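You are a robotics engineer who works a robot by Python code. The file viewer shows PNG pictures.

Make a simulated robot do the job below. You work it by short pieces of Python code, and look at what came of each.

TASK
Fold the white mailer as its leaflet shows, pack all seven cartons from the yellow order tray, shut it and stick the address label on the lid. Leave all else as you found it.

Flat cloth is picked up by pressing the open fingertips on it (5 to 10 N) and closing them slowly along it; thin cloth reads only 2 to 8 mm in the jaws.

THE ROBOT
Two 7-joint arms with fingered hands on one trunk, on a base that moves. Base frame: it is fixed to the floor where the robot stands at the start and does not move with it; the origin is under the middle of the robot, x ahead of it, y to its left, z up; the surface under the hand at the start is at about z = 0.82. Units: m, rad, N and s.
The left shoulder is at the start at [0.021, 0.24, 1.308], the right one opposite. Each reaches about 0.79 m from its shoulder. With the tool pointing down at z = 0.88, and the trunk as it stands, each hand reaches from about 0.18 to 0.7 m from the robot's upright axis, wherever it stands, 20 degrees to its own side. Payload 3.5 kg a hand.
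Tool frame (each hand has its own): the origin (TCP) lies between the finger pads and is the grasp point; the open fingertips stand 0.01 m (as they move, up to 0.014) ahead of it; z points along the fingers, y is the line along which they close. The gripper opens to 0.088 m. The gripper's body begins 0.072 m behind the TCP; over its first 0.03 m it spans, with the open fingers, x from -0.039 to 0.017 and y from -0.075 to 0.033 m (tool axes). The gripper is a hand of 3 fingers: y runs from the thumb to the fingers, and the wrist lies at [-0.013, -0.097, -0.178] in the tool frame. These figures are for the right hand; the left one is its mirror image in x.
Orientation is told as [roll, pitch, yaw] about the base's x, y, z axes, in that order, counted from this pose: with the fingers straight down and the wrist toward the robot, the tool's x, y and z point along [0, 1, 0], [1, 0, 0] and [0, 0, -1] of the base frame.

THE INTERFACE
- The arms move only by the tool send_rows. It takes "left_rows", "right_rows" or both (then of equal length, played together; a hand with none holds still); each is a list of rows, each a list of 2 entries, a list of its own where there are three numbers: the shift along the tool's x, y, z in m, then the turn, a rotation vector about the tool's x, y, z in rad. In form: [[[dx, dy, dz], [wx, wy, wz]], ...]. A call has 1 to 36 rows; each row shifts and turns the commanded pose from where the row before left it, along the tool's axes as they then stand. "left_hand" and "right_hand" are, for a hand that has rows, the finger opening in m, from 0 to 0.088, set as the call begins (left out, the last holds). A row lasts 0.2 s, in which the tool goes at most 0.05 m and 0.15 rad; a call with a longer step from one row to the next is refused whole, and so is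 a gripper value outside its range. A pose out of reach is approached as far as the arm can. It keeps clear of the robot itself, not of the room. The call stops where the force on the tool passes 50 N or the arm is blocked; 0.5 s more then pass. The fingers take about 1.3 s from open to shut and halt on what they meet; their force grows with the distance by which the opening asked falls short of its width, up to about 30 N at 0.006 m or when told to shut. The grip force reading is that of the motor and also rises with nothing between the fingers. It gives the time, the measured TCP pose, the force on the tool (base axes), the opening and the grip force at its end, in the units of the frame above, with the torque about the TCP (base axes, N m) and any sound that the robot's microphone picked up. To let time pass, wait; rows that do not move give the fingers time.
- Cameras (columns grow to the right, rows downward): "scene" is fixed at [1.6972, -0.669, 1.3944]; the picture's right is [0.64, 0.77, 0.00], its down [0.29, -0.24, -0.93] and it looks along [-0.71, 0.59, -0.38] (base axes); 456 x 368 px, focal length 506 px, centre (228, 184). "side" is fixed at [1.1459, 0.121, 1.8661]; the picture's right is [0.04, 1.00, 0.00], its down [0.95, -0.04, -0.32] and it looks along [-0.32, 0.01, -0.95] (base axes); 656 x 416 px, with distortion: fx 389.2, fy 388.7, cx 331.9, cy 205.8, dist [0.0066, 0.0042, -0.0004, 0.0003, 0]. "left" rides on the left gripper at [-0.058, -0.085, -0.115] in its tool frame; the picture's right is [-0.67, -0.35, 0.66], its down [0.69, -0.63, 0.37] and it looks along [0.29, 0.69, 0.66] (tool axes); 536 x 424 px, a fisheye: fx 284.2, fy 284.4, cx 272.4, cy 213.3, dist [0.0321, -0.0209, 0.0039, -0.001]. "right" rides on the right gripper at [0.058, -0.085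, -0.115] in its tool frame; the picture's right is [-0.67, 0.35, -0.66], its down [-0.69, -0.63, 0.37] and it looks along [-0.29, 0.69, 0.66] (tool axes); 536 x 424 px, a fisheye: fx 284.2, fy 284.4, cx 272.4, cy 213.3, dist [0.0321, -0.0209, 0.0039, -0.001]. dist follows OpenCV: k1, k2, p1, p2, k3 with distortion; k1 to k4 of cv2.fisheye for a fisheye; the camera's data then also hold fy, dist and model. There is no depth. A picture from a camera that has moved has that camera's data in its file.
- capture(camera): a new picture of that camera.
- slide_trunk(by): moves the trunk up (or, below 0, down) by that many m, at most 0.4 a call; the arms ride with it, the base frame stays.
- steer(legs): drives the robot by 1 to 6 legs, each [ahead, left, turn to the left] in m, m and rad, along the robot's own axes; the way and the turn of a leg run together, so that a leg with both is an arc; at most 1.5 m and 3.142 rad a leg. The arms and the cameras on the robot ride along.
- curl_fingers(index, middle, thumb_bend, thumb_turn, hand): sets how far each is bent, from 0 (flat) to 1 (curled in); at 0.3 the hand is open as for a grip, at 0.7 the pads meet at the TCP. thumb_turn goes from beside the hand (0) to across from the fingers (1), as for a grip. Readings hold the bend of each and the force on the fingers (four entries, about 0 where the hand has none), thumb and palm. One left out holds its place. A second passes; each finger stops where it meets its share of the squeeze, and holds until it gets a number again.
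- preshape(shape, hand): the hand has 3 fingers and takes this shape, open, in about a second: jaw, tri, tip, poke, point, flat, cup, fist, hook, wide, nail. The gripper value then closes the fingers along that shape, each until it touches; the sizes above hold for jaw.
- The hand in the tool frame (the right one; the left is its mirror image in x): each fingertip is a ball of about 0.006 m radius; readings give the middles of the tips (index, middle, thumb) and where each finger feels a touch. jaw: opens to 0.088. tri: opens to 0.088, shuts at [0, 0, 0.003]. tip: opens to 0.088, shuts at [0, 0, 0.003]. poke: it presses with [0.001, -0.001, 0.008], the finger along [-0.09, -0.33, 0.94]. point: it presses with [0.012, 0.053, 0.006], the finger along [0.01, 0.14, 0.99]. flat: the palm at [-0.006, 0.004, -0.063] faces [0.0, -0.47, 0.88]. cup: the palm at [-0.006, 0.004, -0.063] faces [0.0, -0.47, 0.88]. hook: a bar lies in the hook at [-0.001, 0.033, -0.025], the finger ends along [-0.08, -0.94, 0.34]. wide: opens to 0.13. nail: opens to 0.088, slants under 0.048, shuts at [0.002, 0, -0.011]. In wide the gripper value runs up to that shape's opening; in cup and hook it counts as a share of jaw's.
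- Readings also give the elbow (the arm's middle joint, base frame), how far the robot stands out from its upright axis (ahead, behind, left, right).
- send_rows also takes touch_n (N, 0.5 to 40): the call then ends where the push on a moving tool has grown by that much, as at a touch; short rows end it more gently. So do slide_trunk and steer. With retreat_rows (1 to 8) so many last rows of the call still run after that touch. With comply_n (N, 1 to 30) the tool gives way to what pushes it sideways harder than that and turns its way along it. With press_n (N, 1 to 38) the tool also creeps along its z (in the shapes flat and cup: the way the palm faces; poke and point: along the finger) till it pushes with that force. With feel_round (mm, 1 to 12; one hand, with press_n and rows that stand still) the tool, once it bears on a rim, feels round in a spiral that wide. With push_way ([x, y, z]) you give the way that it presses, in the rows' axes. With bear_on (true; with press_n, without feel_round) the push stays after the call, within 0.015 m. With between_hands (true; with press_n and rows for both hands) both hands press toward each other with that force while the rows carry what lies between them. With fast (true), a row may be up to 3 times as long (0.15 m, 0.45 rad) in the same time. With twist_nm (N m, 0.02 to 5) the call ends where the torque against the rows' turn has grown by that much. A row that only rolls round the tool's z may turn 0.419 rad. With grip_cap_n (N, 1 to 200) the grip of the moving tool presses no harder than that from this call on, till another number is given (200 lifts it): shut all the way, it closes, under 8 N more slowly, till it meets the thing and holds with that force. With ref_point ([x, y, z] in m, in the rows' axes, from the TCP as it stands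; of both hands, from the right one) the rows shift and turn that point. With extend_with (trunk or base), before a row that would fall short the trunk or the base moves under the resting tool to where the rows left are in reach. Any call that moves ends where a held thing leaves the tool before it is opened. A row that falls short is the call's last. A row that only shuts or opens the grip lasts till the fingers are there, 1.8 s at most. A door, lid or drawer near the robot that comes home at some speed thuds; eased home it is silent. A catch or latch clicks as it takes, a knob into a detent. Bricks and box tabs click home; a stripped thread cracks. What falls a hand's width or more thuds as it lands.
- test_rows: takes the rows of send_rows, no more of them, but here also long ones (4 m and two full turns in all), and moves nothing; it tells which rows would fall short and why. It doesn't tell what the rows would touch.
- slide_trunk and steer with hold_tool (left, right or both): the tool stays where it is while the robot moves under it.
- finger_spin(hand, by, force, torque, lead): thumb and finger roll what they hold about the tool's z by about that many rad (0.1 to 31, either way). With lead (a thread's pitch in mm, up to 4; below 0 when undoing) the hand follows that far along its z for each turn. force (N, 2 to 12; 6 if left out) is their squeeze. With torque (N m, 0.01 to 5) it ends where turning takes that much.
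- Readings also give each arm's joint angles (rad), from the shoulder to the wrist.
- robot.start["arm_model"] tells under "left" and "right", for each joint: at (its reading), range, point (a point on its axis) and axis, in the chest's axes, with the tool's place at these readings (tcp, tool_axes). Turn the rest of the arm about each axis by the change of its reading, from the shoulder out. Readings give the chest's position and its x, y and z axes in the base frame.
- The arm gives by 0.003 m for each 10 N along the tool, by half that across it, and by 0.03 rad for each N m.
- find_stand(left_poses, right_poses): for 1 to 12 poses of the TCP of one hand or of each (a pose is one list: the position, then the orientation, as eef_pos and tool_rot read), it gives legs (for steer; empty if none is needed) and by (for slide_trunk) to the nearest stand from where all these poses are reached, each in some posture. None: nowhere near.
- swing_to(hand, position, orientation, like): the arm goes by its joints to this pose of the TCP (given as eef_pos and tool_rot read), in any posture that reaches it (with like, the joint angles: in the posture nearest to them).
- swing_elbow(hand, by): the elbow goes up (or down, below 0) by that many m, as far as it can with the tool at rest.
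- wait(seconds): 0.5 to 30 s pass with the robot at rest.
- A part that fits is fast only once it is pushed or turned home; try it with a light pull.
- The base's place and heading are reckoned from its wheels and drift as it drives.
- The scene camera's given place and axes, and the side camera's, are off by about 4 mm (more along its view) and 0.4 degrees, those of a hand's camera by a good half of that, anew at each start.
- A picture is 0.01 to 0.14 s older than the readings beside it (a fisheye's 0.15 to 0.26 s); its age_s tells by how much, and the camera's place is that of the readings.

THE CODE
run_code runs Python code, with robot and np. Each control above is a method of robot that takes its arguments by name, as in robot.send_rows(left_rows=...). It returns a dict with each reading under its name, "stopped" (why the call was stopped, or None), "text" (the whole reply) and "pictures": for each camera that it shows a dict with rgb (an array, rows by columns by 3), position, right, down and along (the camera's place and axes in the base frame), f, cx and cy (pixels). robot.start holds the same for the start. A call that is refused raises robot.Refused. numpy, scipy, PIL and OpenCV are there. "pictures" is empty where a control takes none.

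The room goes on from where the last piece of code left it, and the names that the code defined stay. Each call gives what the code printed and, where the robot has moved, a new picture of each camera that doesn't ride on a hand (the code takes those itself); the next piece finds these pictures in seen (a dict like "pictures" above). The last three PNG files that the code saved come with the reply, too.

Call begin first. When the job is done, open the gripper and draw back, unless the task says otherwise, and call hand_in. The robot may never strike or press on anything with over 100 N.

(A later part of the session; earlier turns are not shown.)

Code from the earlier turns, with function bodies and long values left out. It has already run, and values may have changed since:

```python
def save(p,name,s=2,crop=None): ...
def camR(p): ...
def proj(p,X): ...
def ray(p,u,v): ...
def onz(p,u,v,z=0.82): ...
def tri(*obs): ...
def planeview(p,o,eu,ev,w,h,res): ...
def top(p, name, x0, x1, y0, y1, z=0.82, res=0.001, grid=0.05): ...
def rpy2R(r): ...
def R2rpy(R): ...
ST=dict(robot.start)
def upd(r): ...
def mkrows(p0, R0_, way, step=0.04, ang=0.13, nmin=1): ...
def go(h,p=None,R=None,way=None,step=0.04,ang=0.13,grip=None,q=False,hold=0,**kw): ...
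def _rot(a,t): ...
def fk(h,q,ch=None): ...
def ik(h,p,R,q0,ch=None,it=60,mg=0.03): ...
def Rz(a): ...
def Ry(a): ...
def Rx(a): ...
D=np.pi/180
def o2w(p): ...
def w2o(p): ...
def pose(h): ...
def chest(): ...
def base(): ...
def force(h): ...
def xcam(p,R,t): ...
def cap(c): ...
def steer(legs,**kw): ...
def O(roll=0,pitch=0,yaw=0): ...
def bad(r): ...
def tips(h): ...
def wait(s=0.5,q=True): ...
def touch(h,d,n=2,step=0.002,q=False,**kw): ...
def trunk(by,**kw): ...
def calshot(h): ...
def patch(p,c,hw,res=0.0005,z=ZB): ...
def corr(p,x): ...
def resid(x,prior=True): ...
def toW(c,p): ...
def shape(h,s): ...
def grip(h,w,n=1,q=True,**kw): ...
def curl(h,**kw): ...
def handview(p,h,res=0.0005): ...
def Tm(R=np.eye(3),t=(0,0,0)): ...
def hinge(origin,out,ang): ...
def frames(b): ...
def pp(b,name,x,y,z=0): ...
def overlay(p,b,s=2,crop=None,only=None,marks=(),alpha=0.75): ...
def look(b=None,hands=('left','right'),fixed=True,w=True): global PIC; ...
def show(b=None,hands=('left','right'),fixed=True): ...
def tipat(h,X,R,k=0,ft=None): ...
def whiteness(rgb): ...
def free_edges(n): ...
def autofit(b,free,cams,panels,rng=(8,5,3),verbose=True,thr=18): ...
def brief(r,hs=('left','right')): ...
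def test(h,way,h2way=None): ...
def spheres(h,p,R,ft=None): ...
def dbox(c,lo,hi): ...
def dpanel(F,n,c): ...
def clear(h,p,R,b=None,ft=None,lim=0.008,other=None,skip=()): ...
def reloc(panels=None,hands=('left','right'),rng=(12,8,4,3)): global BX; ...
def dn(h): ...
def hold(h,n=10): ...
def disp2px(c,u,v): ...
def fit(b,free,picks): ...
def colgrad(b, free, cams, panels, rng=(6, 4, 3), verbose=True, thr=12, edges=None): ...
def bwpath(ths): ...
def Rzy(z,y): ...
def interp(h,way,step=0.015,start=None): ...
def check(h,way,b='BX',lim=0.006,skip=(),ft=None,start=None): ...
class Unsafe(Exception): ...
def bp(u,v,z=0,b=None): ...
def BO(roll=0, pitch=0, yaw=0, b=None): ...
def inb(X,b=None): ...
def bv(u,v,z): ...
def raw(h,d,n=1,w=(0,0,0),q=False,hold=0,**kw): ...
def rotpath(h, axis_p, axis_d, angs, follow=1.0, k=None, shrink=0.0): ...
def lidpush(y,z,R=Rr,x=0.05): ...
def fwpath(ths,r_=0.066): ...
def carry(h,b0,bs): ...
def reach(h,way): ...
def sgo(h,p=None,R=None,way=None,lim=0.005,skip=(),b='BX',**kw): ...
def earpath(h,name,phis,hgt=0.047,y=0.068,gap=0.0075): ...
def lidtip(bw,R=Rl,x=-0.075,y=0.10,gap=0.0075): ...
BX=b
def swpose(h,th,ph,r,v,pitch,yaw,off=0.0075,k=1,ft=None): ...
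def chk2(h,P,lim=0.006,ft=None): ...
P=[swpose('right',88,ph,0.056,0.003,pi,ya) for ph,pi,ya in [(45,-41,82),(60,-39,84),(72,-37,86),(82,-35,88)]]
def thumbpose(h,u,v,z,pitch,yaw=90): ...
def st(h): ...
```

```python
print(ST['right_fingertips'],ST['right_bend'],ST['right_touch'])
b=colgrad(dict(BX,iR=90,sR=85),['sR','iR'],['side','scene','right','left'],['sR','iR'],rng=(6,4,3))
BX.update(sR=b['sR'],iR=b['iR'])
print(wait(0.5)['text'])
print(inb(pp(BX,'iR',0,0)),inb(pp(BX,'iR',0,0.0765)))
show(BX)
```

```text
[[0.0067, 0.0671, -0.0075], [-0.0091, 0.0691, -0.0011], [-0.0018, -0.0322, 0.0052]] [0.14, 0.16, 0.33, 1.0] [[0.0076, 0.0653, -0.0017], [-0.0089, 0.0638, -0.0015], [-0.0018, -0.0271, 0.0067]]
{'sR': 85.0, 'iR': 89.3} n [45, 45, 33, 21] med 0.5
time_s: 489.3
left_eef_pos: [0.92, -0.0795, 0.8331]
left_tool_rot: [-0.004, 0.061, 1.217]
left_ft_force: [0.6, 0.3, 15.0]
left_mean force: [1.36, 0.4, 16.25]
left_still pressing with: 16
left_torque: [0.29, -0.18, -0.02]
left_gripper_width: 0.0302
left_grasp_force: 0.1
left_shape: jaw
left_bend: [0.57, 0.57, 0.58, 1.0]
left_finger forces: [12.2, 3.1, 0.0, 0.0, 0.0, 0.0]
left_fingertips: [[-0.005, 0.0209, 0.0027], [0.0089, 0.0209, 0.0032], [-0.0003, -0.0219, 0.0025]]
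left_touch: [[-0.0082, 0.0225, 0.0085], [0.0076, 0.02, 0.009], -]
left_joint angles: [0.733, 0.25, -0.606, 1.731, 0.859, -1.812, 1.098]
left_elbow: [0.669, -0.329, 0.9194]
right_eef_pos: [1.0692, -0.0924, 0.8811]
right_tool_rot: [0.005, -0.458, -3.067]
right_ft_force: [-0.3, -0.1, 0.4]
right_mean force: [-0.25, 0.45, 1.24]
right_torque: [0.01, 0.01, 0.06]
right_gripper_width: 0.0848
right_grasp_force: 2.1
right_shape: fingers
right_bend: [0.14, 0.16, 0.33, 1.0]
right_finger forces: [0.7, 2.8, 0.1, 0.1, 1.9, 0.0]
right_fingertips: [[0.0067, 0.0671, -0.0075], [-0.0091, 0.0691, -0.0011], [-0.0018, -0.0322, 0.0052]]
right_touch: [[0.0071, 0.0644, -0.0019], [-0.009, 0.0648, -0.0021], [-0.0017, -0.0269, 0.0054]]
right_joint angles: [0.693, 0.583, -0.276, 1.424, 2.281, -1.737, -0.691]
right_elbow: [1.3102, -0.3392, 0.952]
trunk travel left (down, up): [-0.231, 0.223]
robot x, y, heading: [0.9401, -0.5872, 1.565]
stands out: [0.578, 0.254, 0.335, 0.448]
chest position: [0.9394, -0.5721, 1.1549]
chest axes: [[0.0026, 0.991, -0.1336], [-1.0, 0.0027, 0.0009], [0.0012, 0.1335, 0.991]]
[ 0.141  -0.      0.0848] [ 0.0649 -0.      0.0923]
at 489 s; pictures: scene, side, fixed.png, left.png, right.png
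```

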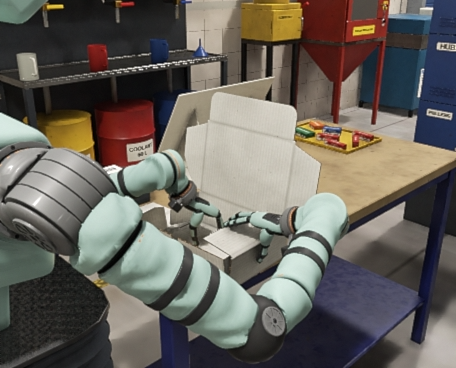

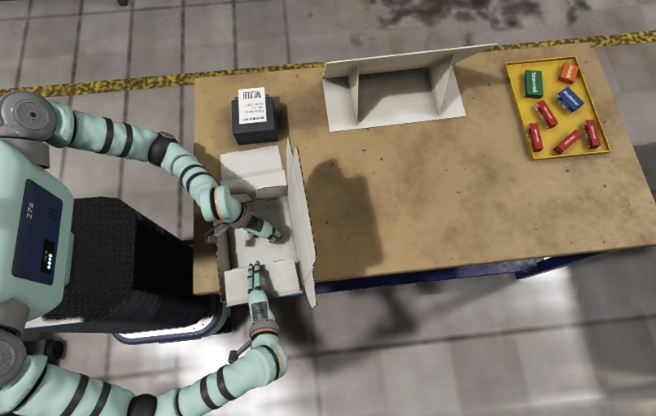

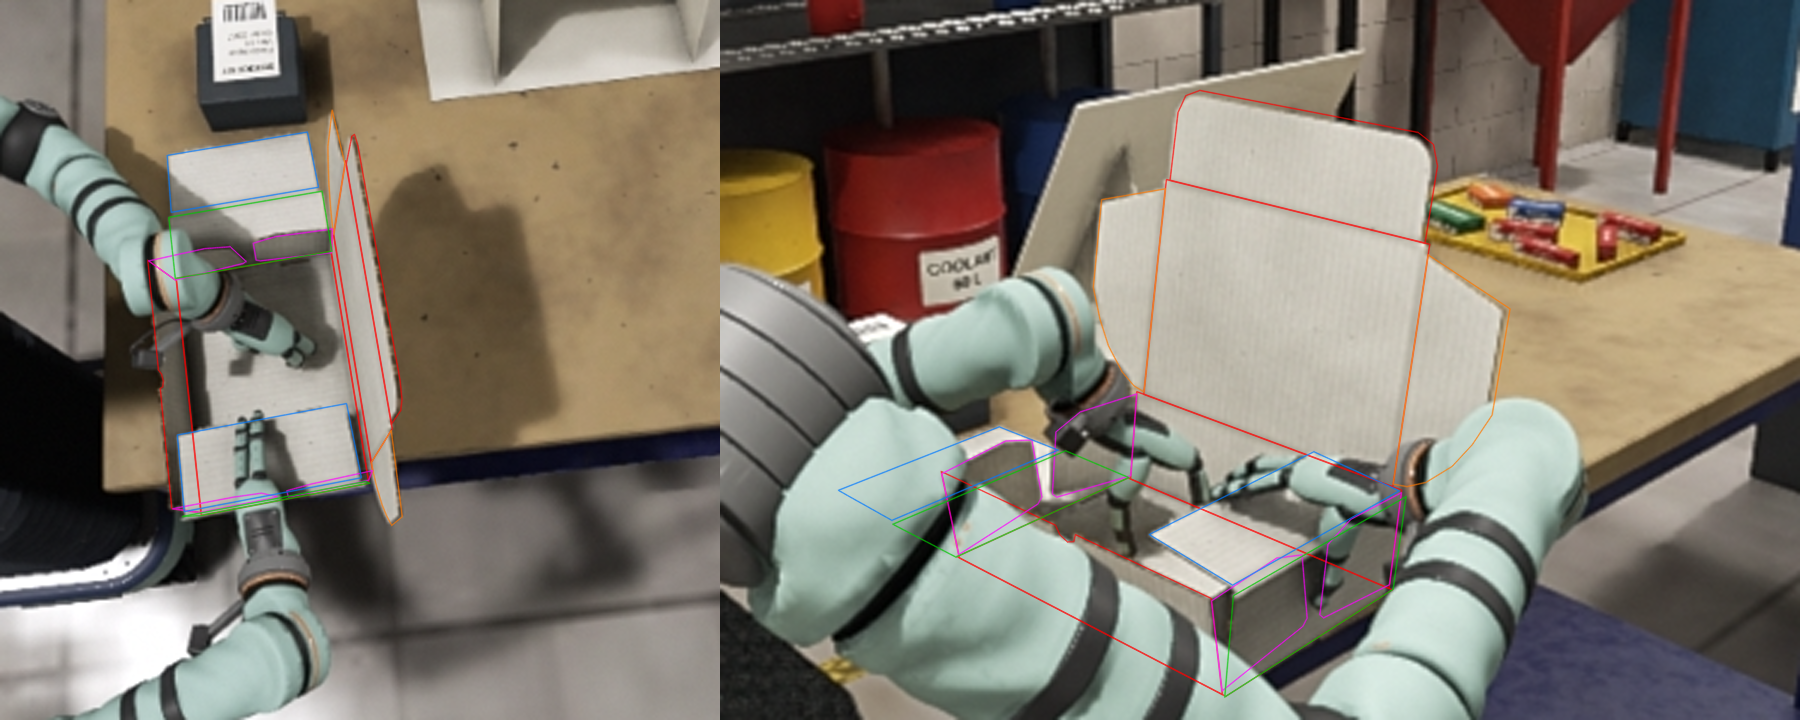

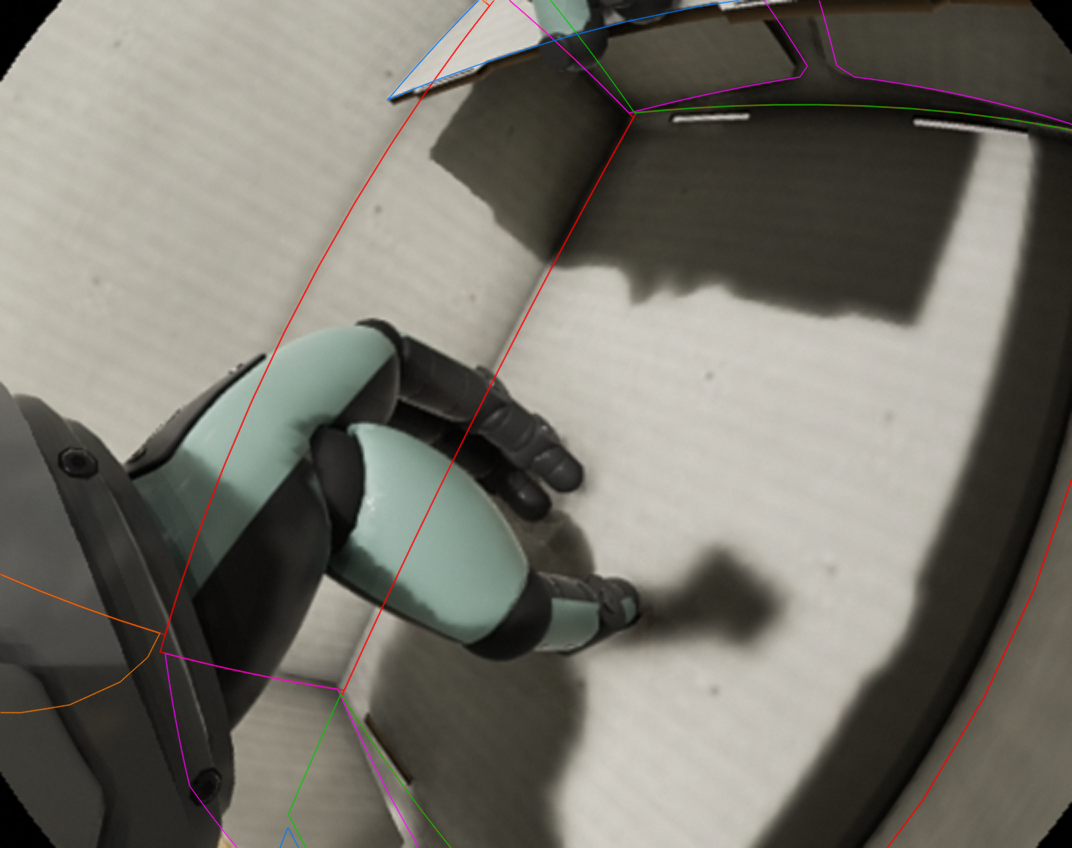

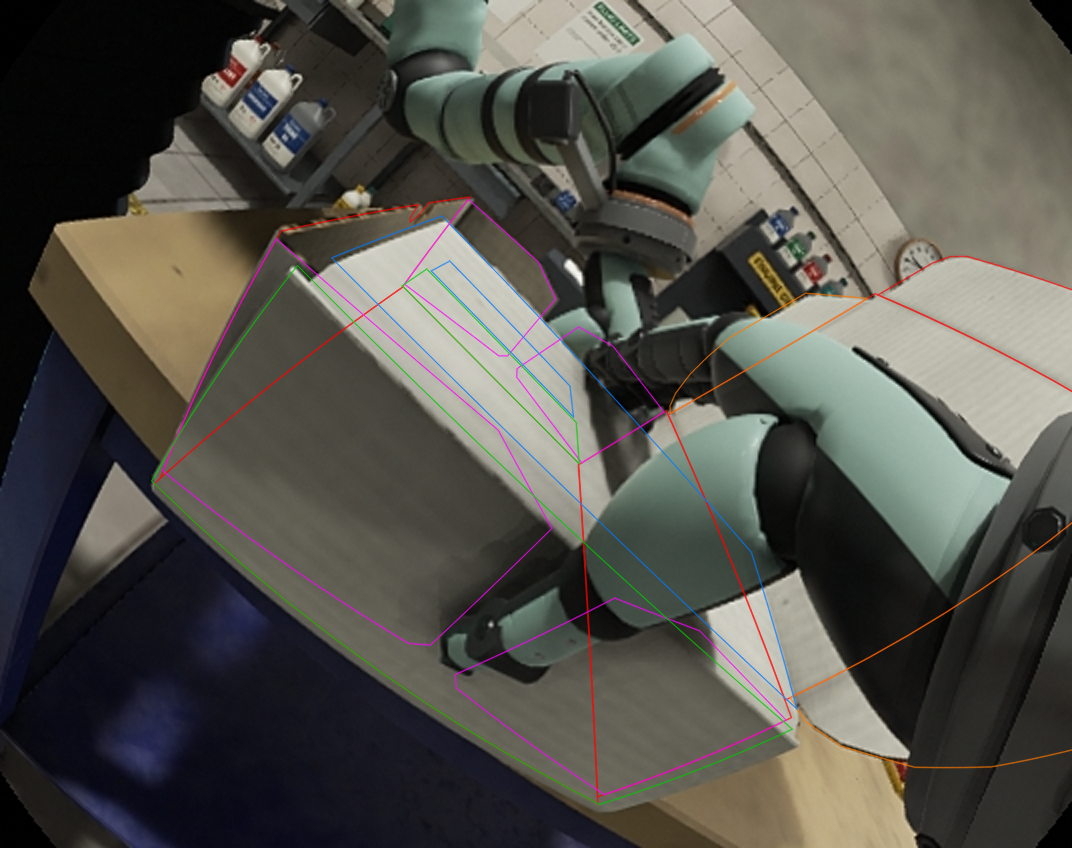

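```python
go('right',*thumbpose('right',0.1505,-0.004,0.041,-42),step=0.005,ang=0.04); st('right'); print(ST['right_touch'])
def jawft(w,h='right'):
    m=1 if h=='right' else -1
    y=w/2+0.0065
    return [[0.005*m,y-0.0005,0.003],[-0.009*m,y-0.0005,0.003],[0,-y,0.0025]]
def jawpose(h,w,u,z,pitch,v=0,yaw=90):
    s=1 if h=='right' else -1; R=BO(0,pitch,s*yaw); return tipat(h,bp(s*u,v,z),R,2,jawft(w,h)),R
p,R=jawpose('right',0.074,0.148,0.04,-42,-0.002)
go('right',p,R,step=0.003,grip=0.074,hold=3); wait(0.5); st('right'); print(ST['right_touch'],ST['right_fingertips'])
BX.update(sR=90,iR=78)
look(BX)
```

```text
t=491.2 stop=None
 r p=[0.1969, -0.0354, 0.8878] rpy=[-0.2, -41.9, 94.4] F=[0.4, -0.8, 2.0] w=0.0777 g=0.6 ff=[0.0, 1.1, 0.0, 0.0, 0.4, 0.0] q=[0.67, 0.52, -0.18, 1.25, 2.51, -1.8, -0.85] el=[-0.06, -0.26, 0.94]
  tips [[0.0866, -0.013, 0.1107], [0.0816, 0.0019, 0.1085], [0.1494, -0.0012, 0.0442]] bend [0.19, 0.21, 0.36, 1.0] ff [0.0, 1.1, 0.0, 0.0, 0.4, 0.0] F [0.8 0.3 2. ]
[None, [-0.0082, 0.0605, 0.0067], [-0.0044, -0.0258, 0.0078]]
t=493.3 stop=None
 r p=[0.2001, -0.0228, 0.8903] rpy=[-0.0, -41.8, 94.3] F=[-1.5, -2.7, -0.2] w=0.0687 g=2.0 ff=[0.9, 0.5, 0.0, 0.0, 3.2, 0.0] q=[0.68, 0.5, -0.19, 1.26, 2.48, -1.78, -0.84] el=[-0.06, -0.25, 0.94]
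  tips [[0.0838, -0.0084, 0.0976], [0.0838, 0.0059, 0.0965], [0.1462, -0.0032, 0.0416]] bend [0.37, 0.36, 0.41, 0.98] ff [0.8, 0.4, 0.0, 0.1, 1.2, 0.1] F [ 1.9 -0.7 -0.3]
[[0.0061, 0.0399, 0.0069], [-0.0099, 0.0406, 0.0083], [-0.0005, -0.036, 0.0055]] [[0.0066, 0.0431, 0.002], [-0.0077, 0.0424, 0.0028], [0.0014, -0.0407, 0.0021]]
at 494 s; pictures: scene, side, fixed.png, left.png, right.png
```

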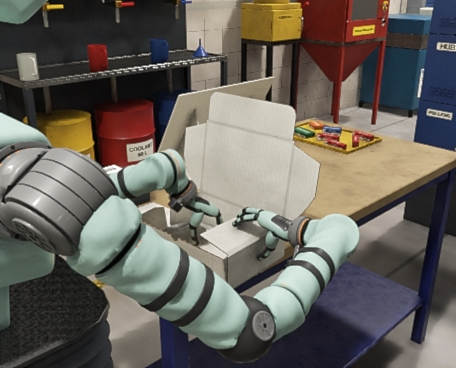

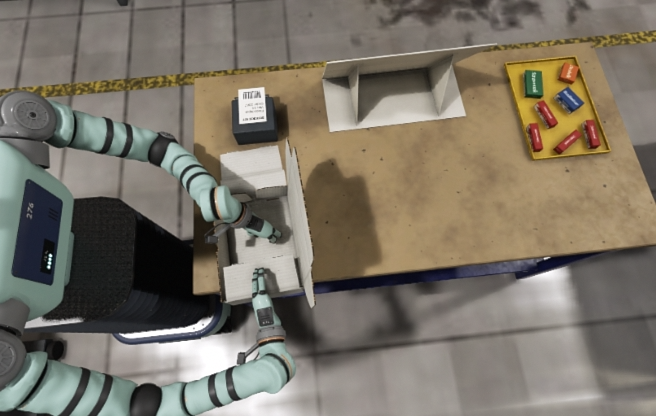

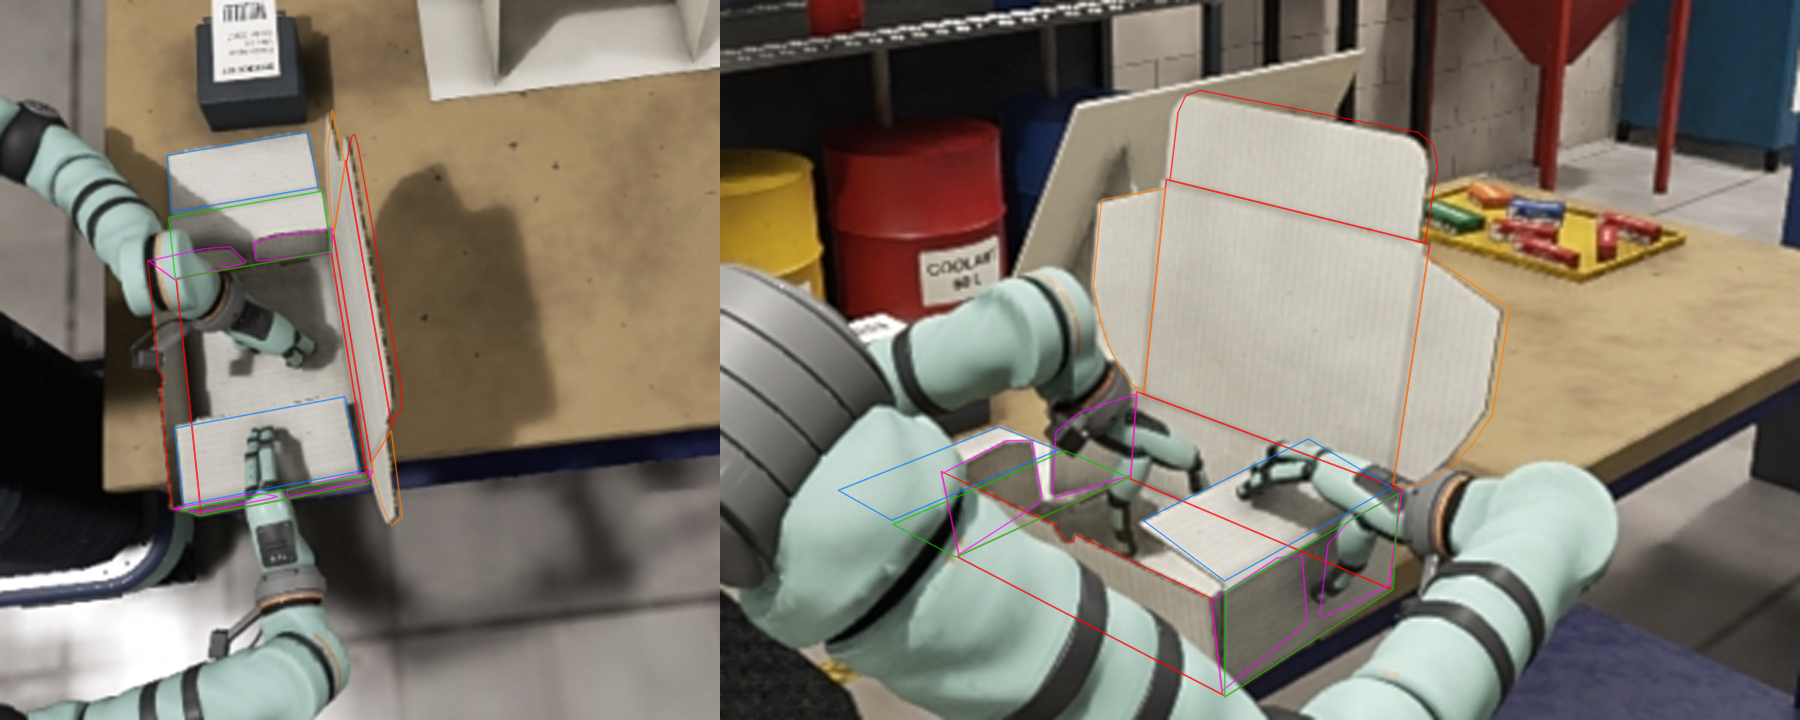

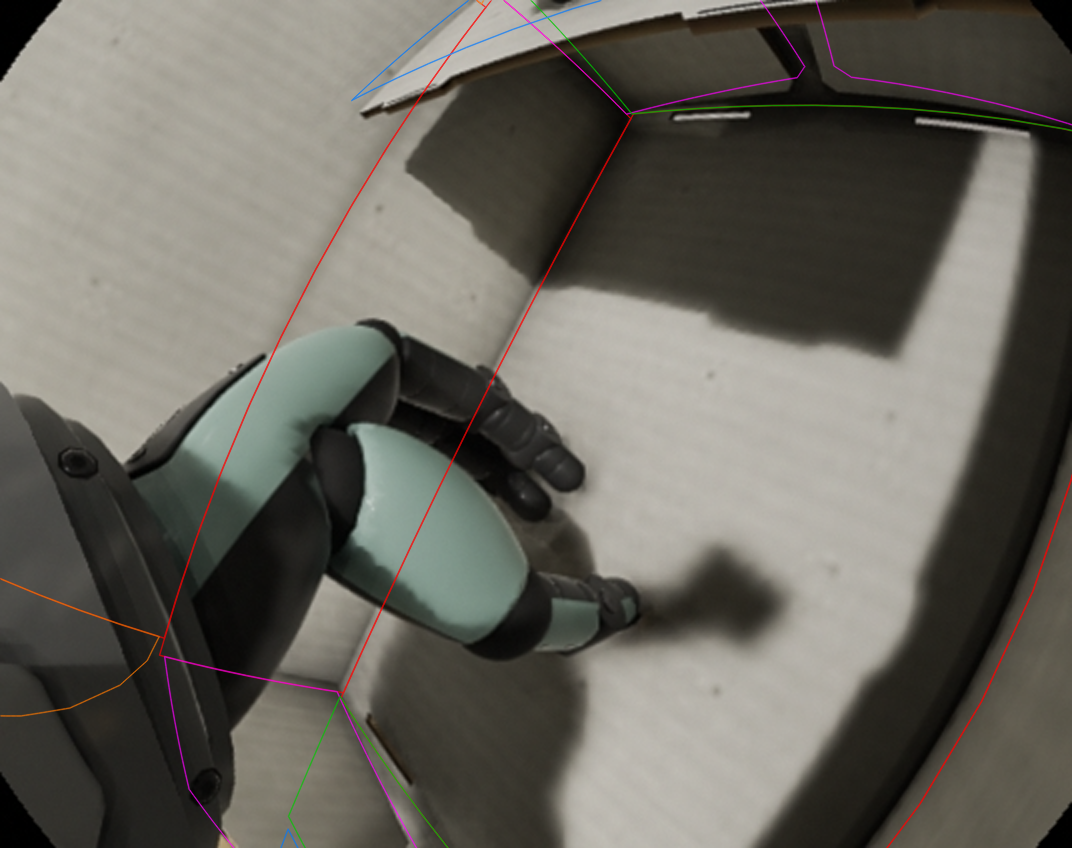

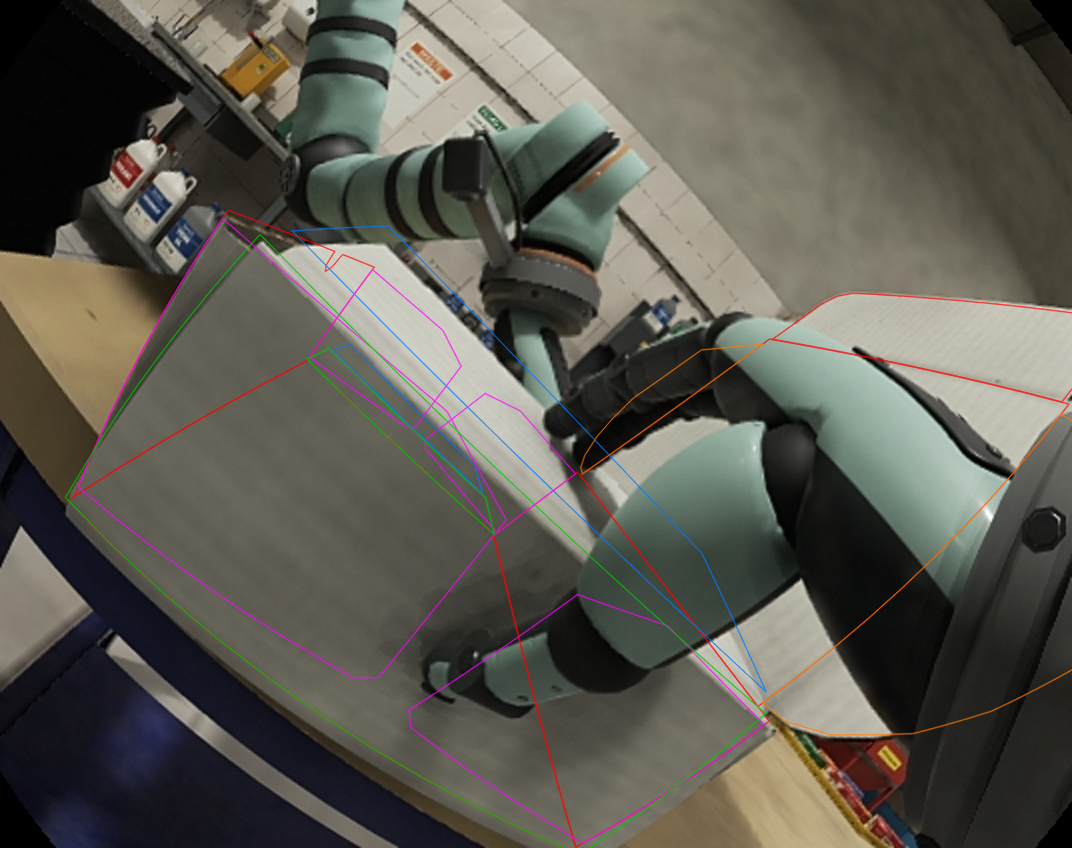

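```python
for w,pi in [(0.072,-35),(0.066,-27),(0.058,-20),(0.049,-14)]:
    p,R=jawpose('right',w,0.147,0.041,pi,0.0)
    r=go('right',p,R,step=0.003,ang=0.04,grip=w,hold=1,q=True); print(w,pi,r['stopped'],r.get('sound'),ST['right_gripper_width']); st('right')
    if bad(r): break
BX.update(sR=90,iR=128)
look(BX)
```

```text
0.072 -35 None None 0.0715
  tips [[0.0744, -0.004, 0.0917], [0.0759, 0.0101, 0.0901], [0.1472, -0.0, 0.0416]] bend [0.34, 0.34, 0.4, 0.98] ff [0.4, 0.9, 0.1, 0.0, 0.3, 0.0] F [-0.3  0.7  1. ]
0.066 -27 None None 0.0671
  tips [[0.0753, -0.0044, 0.076], [0.0751, 0.0094, 0.0778], [0.1447, 0.0002, 0.0428]] bend [0.38, 0.38, 0.42, 0.99] ff [2.4, 0.6, 0.0, 0.1, 4.0, 0.1] F [ 3.1 -0.3  1.5]
0.058 -20 None None 0.0571
  tips [[0.0802, -0.0067, 0.0649], [0.079, 0.0075, 0.0649], [0.146, -0.0012, 0.0418]] bend [0.42, 0.42, 0.46, 0.99] ff [1.8, 0.6, 0.0, 0.0, 4.1, 0.1] F [1.8 0.5 2.3]
0.049 -14 None None 0.0525
  tips [[0.0831, -0.0052, 0.057], [0.0827, 0.0081, 0.0567], [0.1461, -0.0008, 0.0414]] bend [0.45, 0.44, 0.48, 0.99] ff [1.6, 0.6, 0.0, 0.0, 4.5, 0.1] F [ 3.4 -0.5  3.6]
at 500 s; pictures: scene, side, fixed.png, left.png, right.png
```

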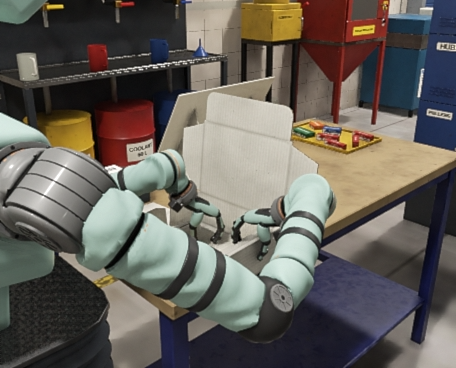

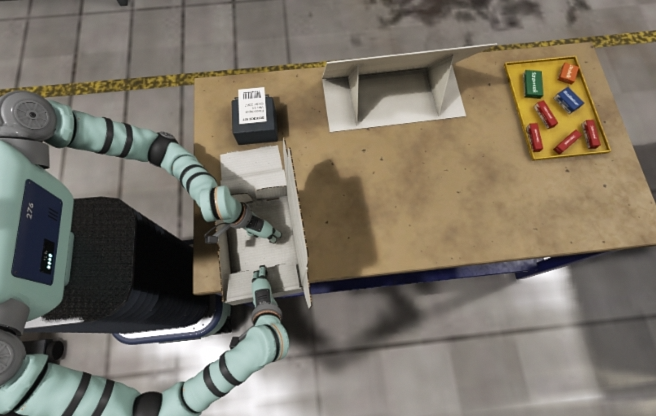

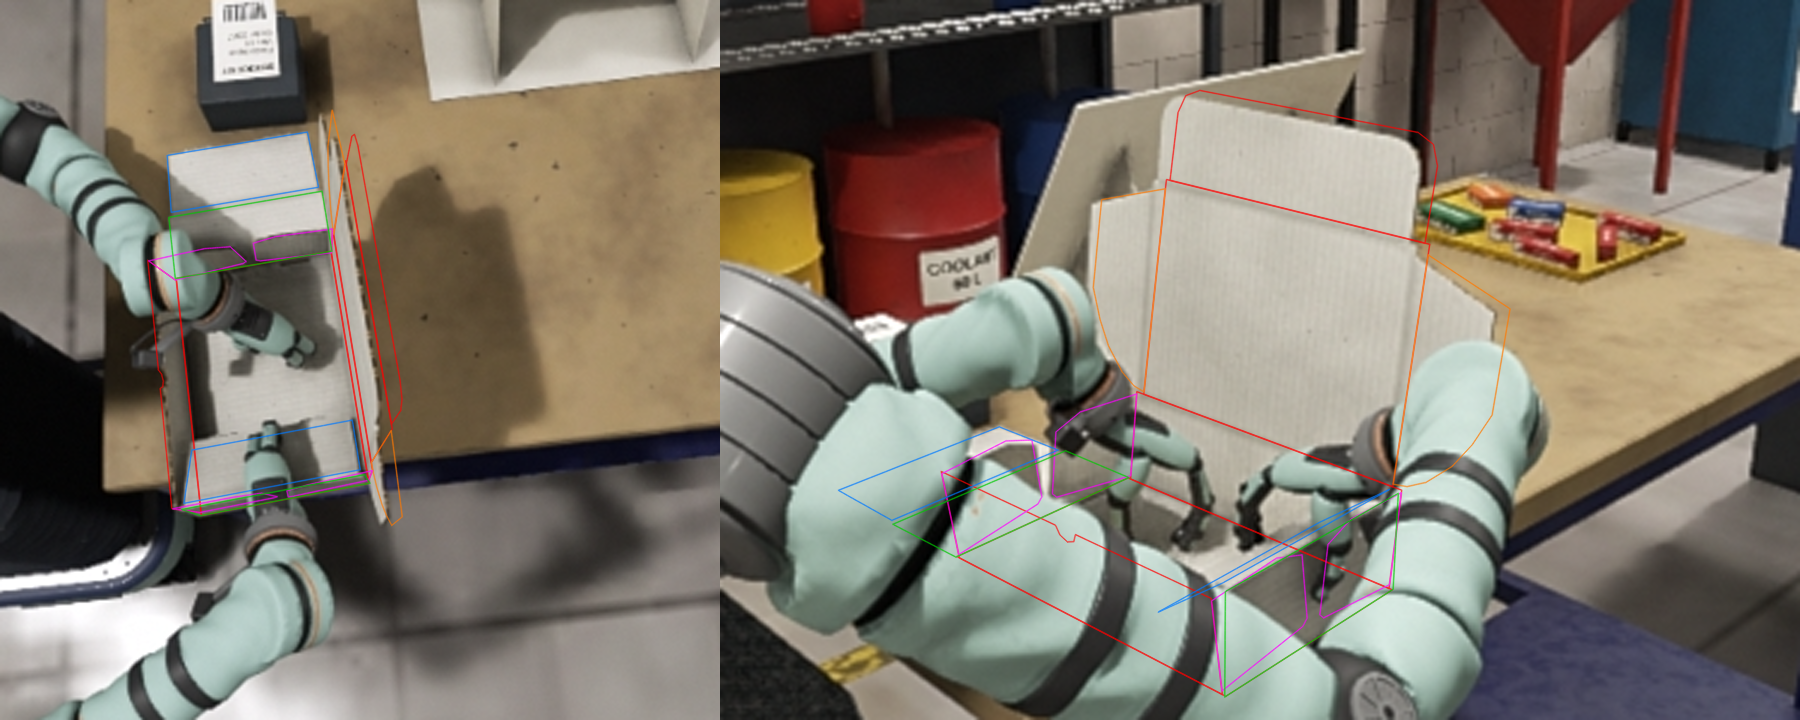

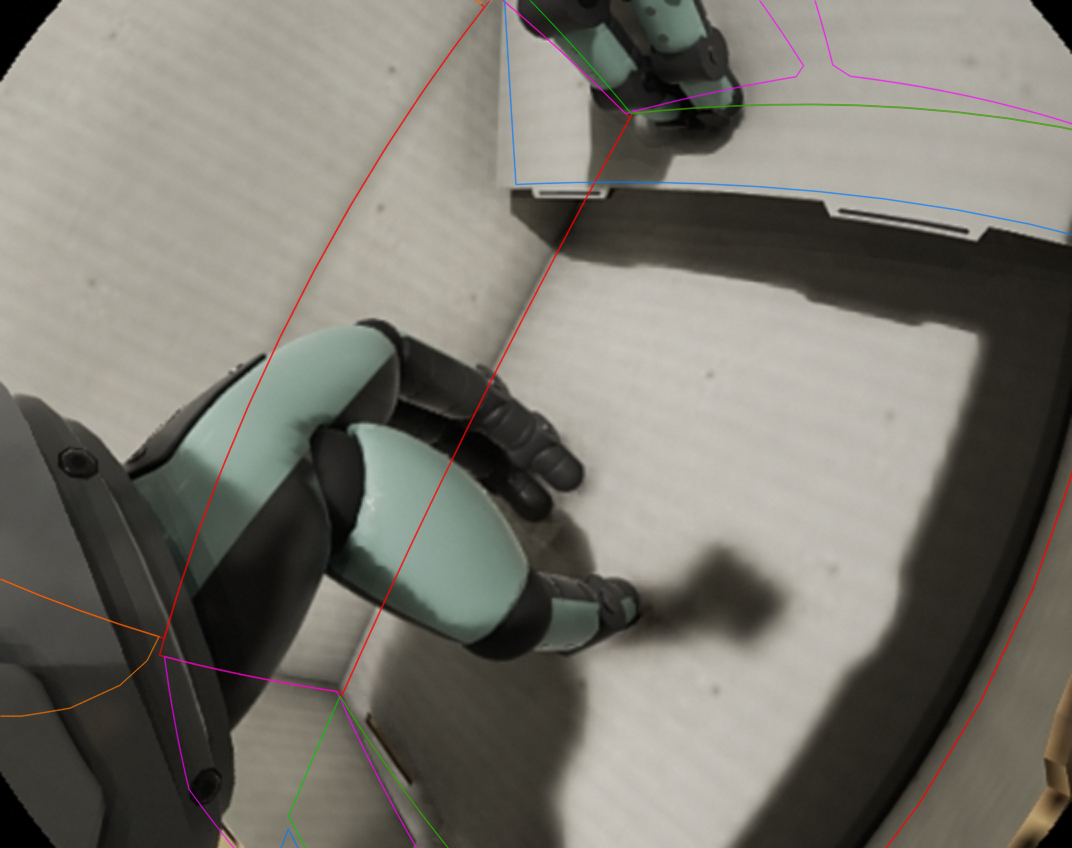

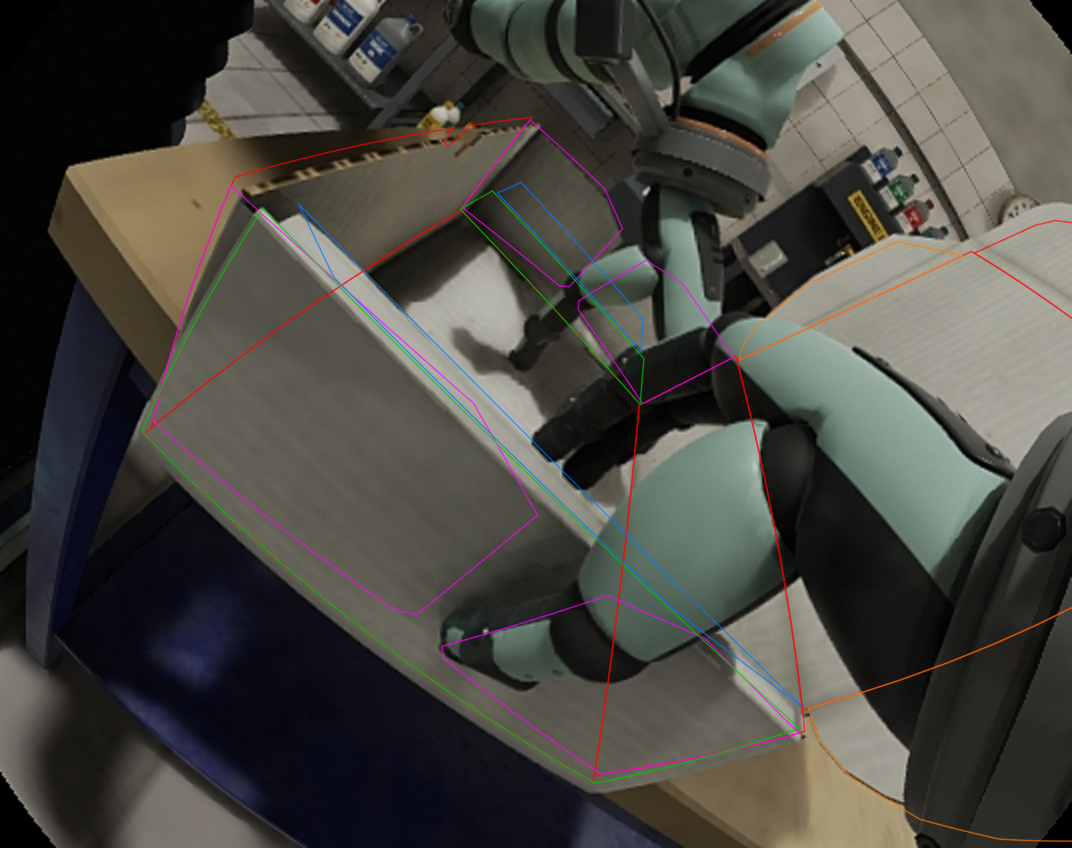

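```python
def extra(r):
    known=('time_s','left_','right_','trunk travel','robot x','stands out','chest ','left joints allow','right joints allow','stopped in row')
    return [t for t in r['text'].split('\n') if t.strip() and not t.startswith(known)]
for w,pi in [(0.040,-9),(0.031,-5),(0.022,-2)]:
    p,R=jawpose('right',w+0.002,0.1475,0.040,pi,0.0)
    r=go('right',p,R,step=0.003,ang=0.04,grip=w,hold=2,q=True,grip_cap_n=20); print(w,pi,r['stopped'],extra(r),ST['right_gripper_width']); st('right')
    if bad(r): break
BX.update(sR=90,iR=160,bw=87,fw=86)
look(BX)
```

```text
0.04 -9 None [] 0.0427
  tips [[0.0926, -0.0037, 0.0475], [0.0926, 0.0098, 0.0478], [0.1445, 0.0, 0.0404]] bend [0.5, 0.49, 0.52, 1.0] ff [2.2, 0.3, 0.0, 0.0, 7.3, 0.0] F [ 4.8 -0.4  1.8]
0.031 -5 None [] 0.0292
  tips [[0.1053, -0.0048, 0.043], [0.1032, 0.0097, 0.0417], [0.1441, -0.0002, 0.0397]] bend [0.58, 0.57, 0.58, 1.0] ff [2.0, 0.3, 0.1, 0.0, 8.9, 0.1] F [ 6.3 -1.   2.2]
0.022 -2 None [] 0.0231
  tips [[0.1105, -0.0054, 0.0426], [0.1097, 0.008, 0.0413], [0.1427, -0.0005, 0.041]] bend [0.61, 0.6, 0.62, 1.0] ff [2.3, 0.2, 0.0, 0.1, 7.9, 0.0] F [ 5.7 -0.3  1.3]
at 505 s; pictures: scene, side, fixed.png, left.png, right.png
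```

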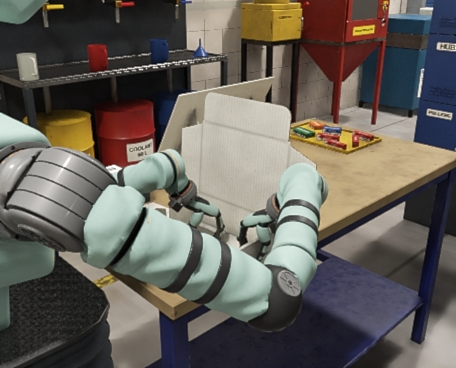

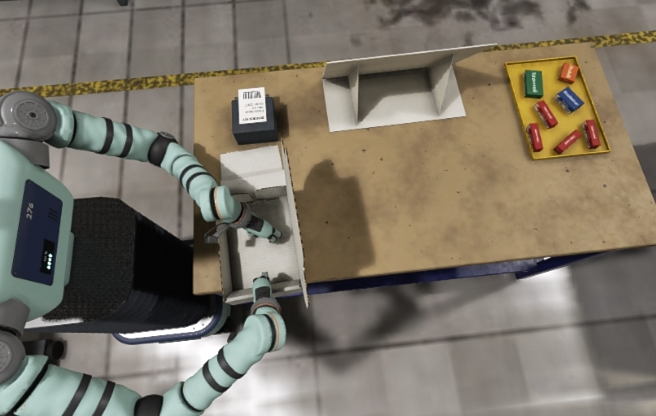

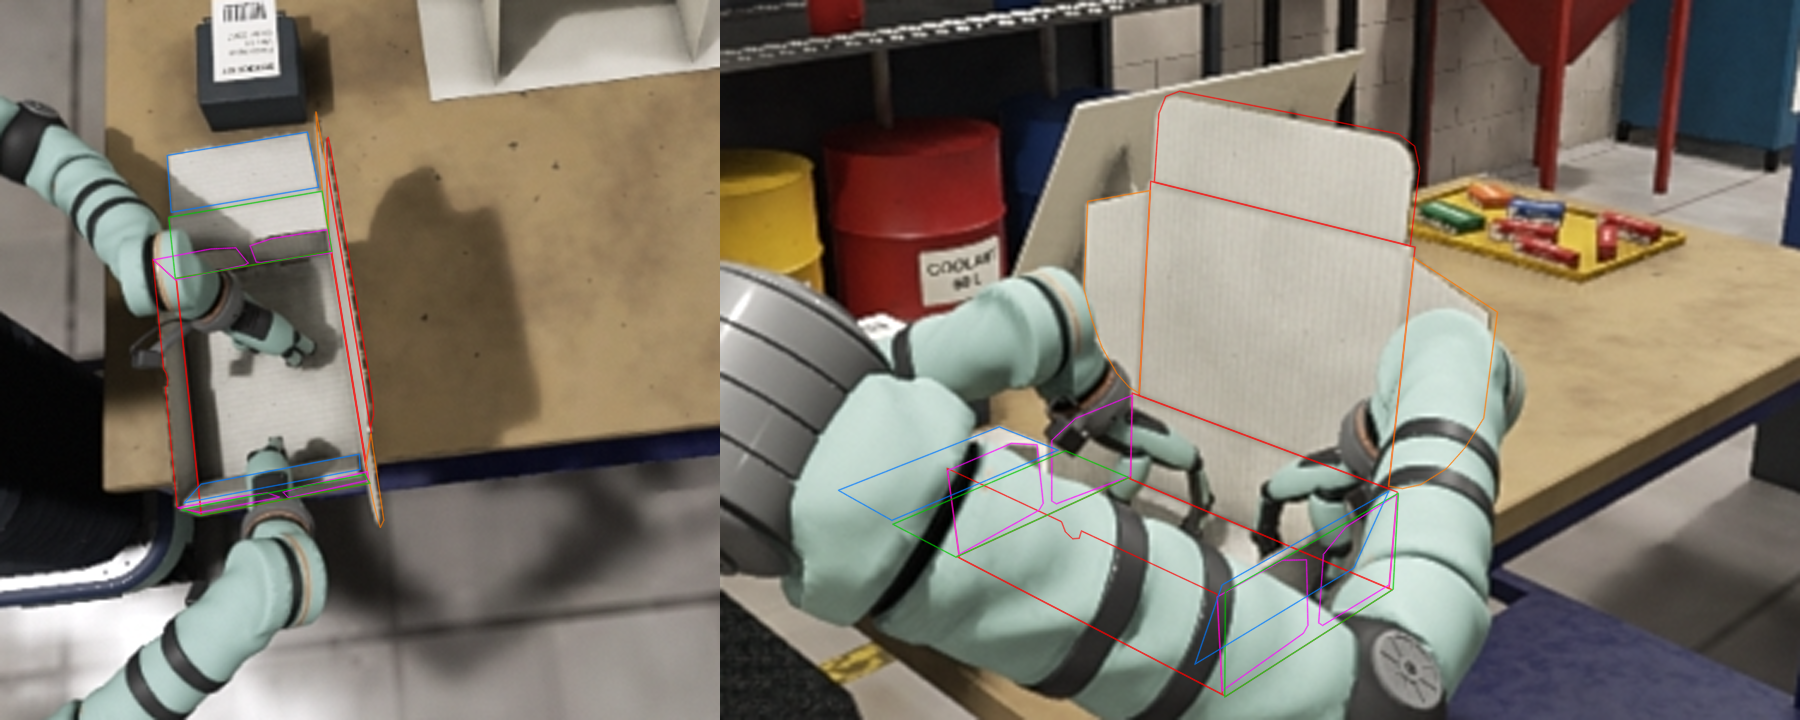

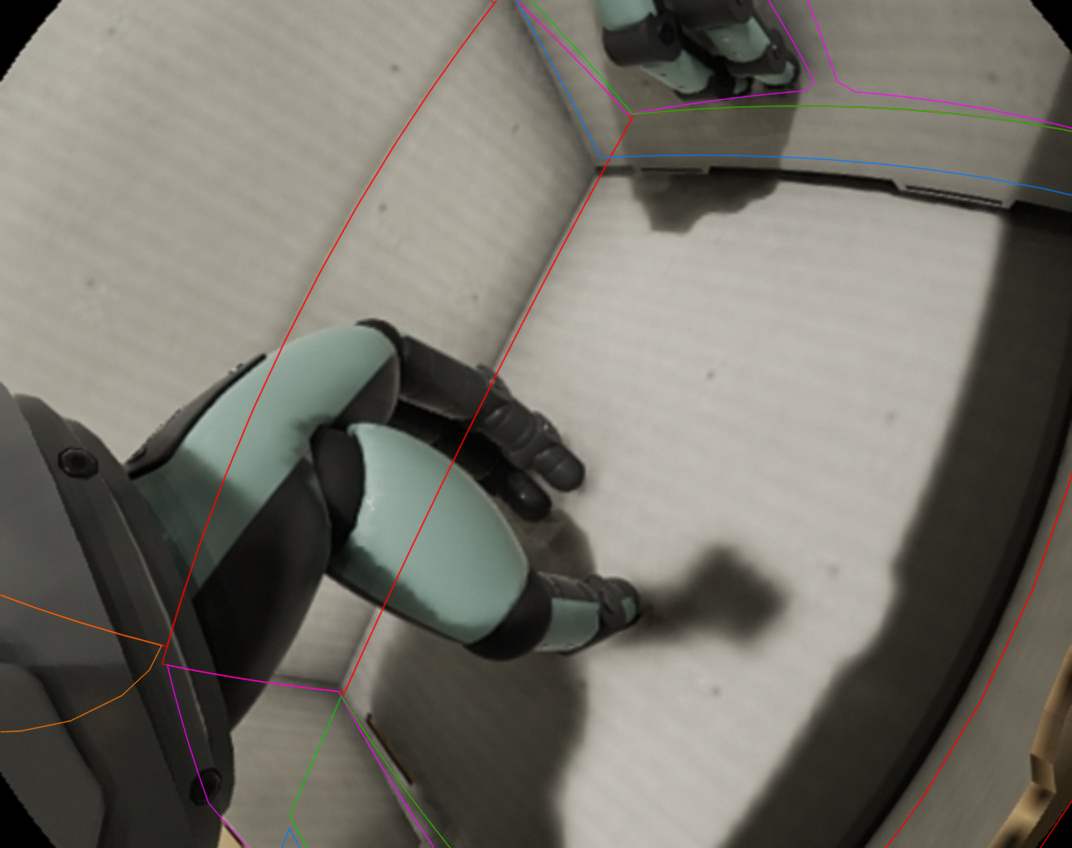

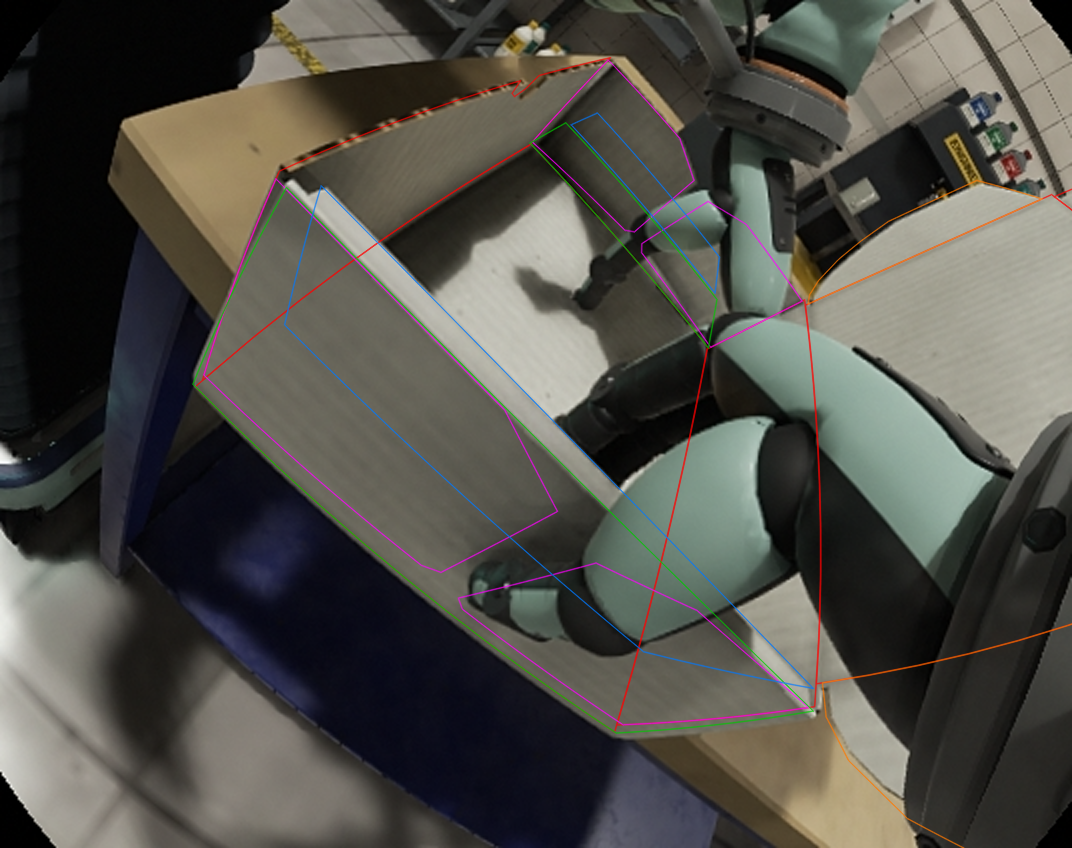

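```python
print(inb(pose('right')[0]))
for w,u,cap_ in [(0.015,0.1345,20),(0.008,0.1350,25),(0.0,0.1352,30)]:
    r=go('right',bp(u,0,0.0425),BO(0,0,90),step=0.002,ang=0.04,grip=w,hold=4,q=True,grip_cap_n=cap_); print(w,r['stopped'],extra(r),ST['right_gripper_width'],ST['right_grasp_force']); st('right')
    if bad(r) or extra(r): break
BX.update(sR=90,iR=180,bw=88,fw=87)
look(BX)
```

```text
[ 1.281e-01 -1.000e-04  4.340e-02]
0.015 None [] 0.02 19.8
  tips [[0.116, -0.0062, 0.0398], [0.1155, 0.0088, 0.0396], [0.1446, -0.0015, 0.0396]] bend [0.6, 0.61, 0.63, 1.0] ff [13.1, 6.0, 0.1, 0.0, 15.4, 0.1] F [-3.2  0.5  3. ]
0.008 None [] 0.0186 25.3
  tips [[0.1181, -0.0048, 0.0421], [0.1163, 0.0089, 0.0425], [0.1462, 0.0008, 0.043]] bend [0.6, 0.6, 0.64, 1.0] ff [16.6, 9.3, 0.0, 0.0, 18.6, 0.0] F [-6.3 -1.8  0.1]
0.0 None [] 0.0185 29.7
  tips [[0.1163, -0.0017, 0.0395], [0.116, 0.0087, 0.0393], [0.1452, 0.0002, 0.0391]] bend [0.61, 0.6, 0.64, 1.0] ff [19.5, 11.3, 0.0, 0.1, 24.3, 0.0] F [-5.3 -5.7  4.6]
at 511 s; pictures: scene, side, fixed.png, left.png, right.png
```

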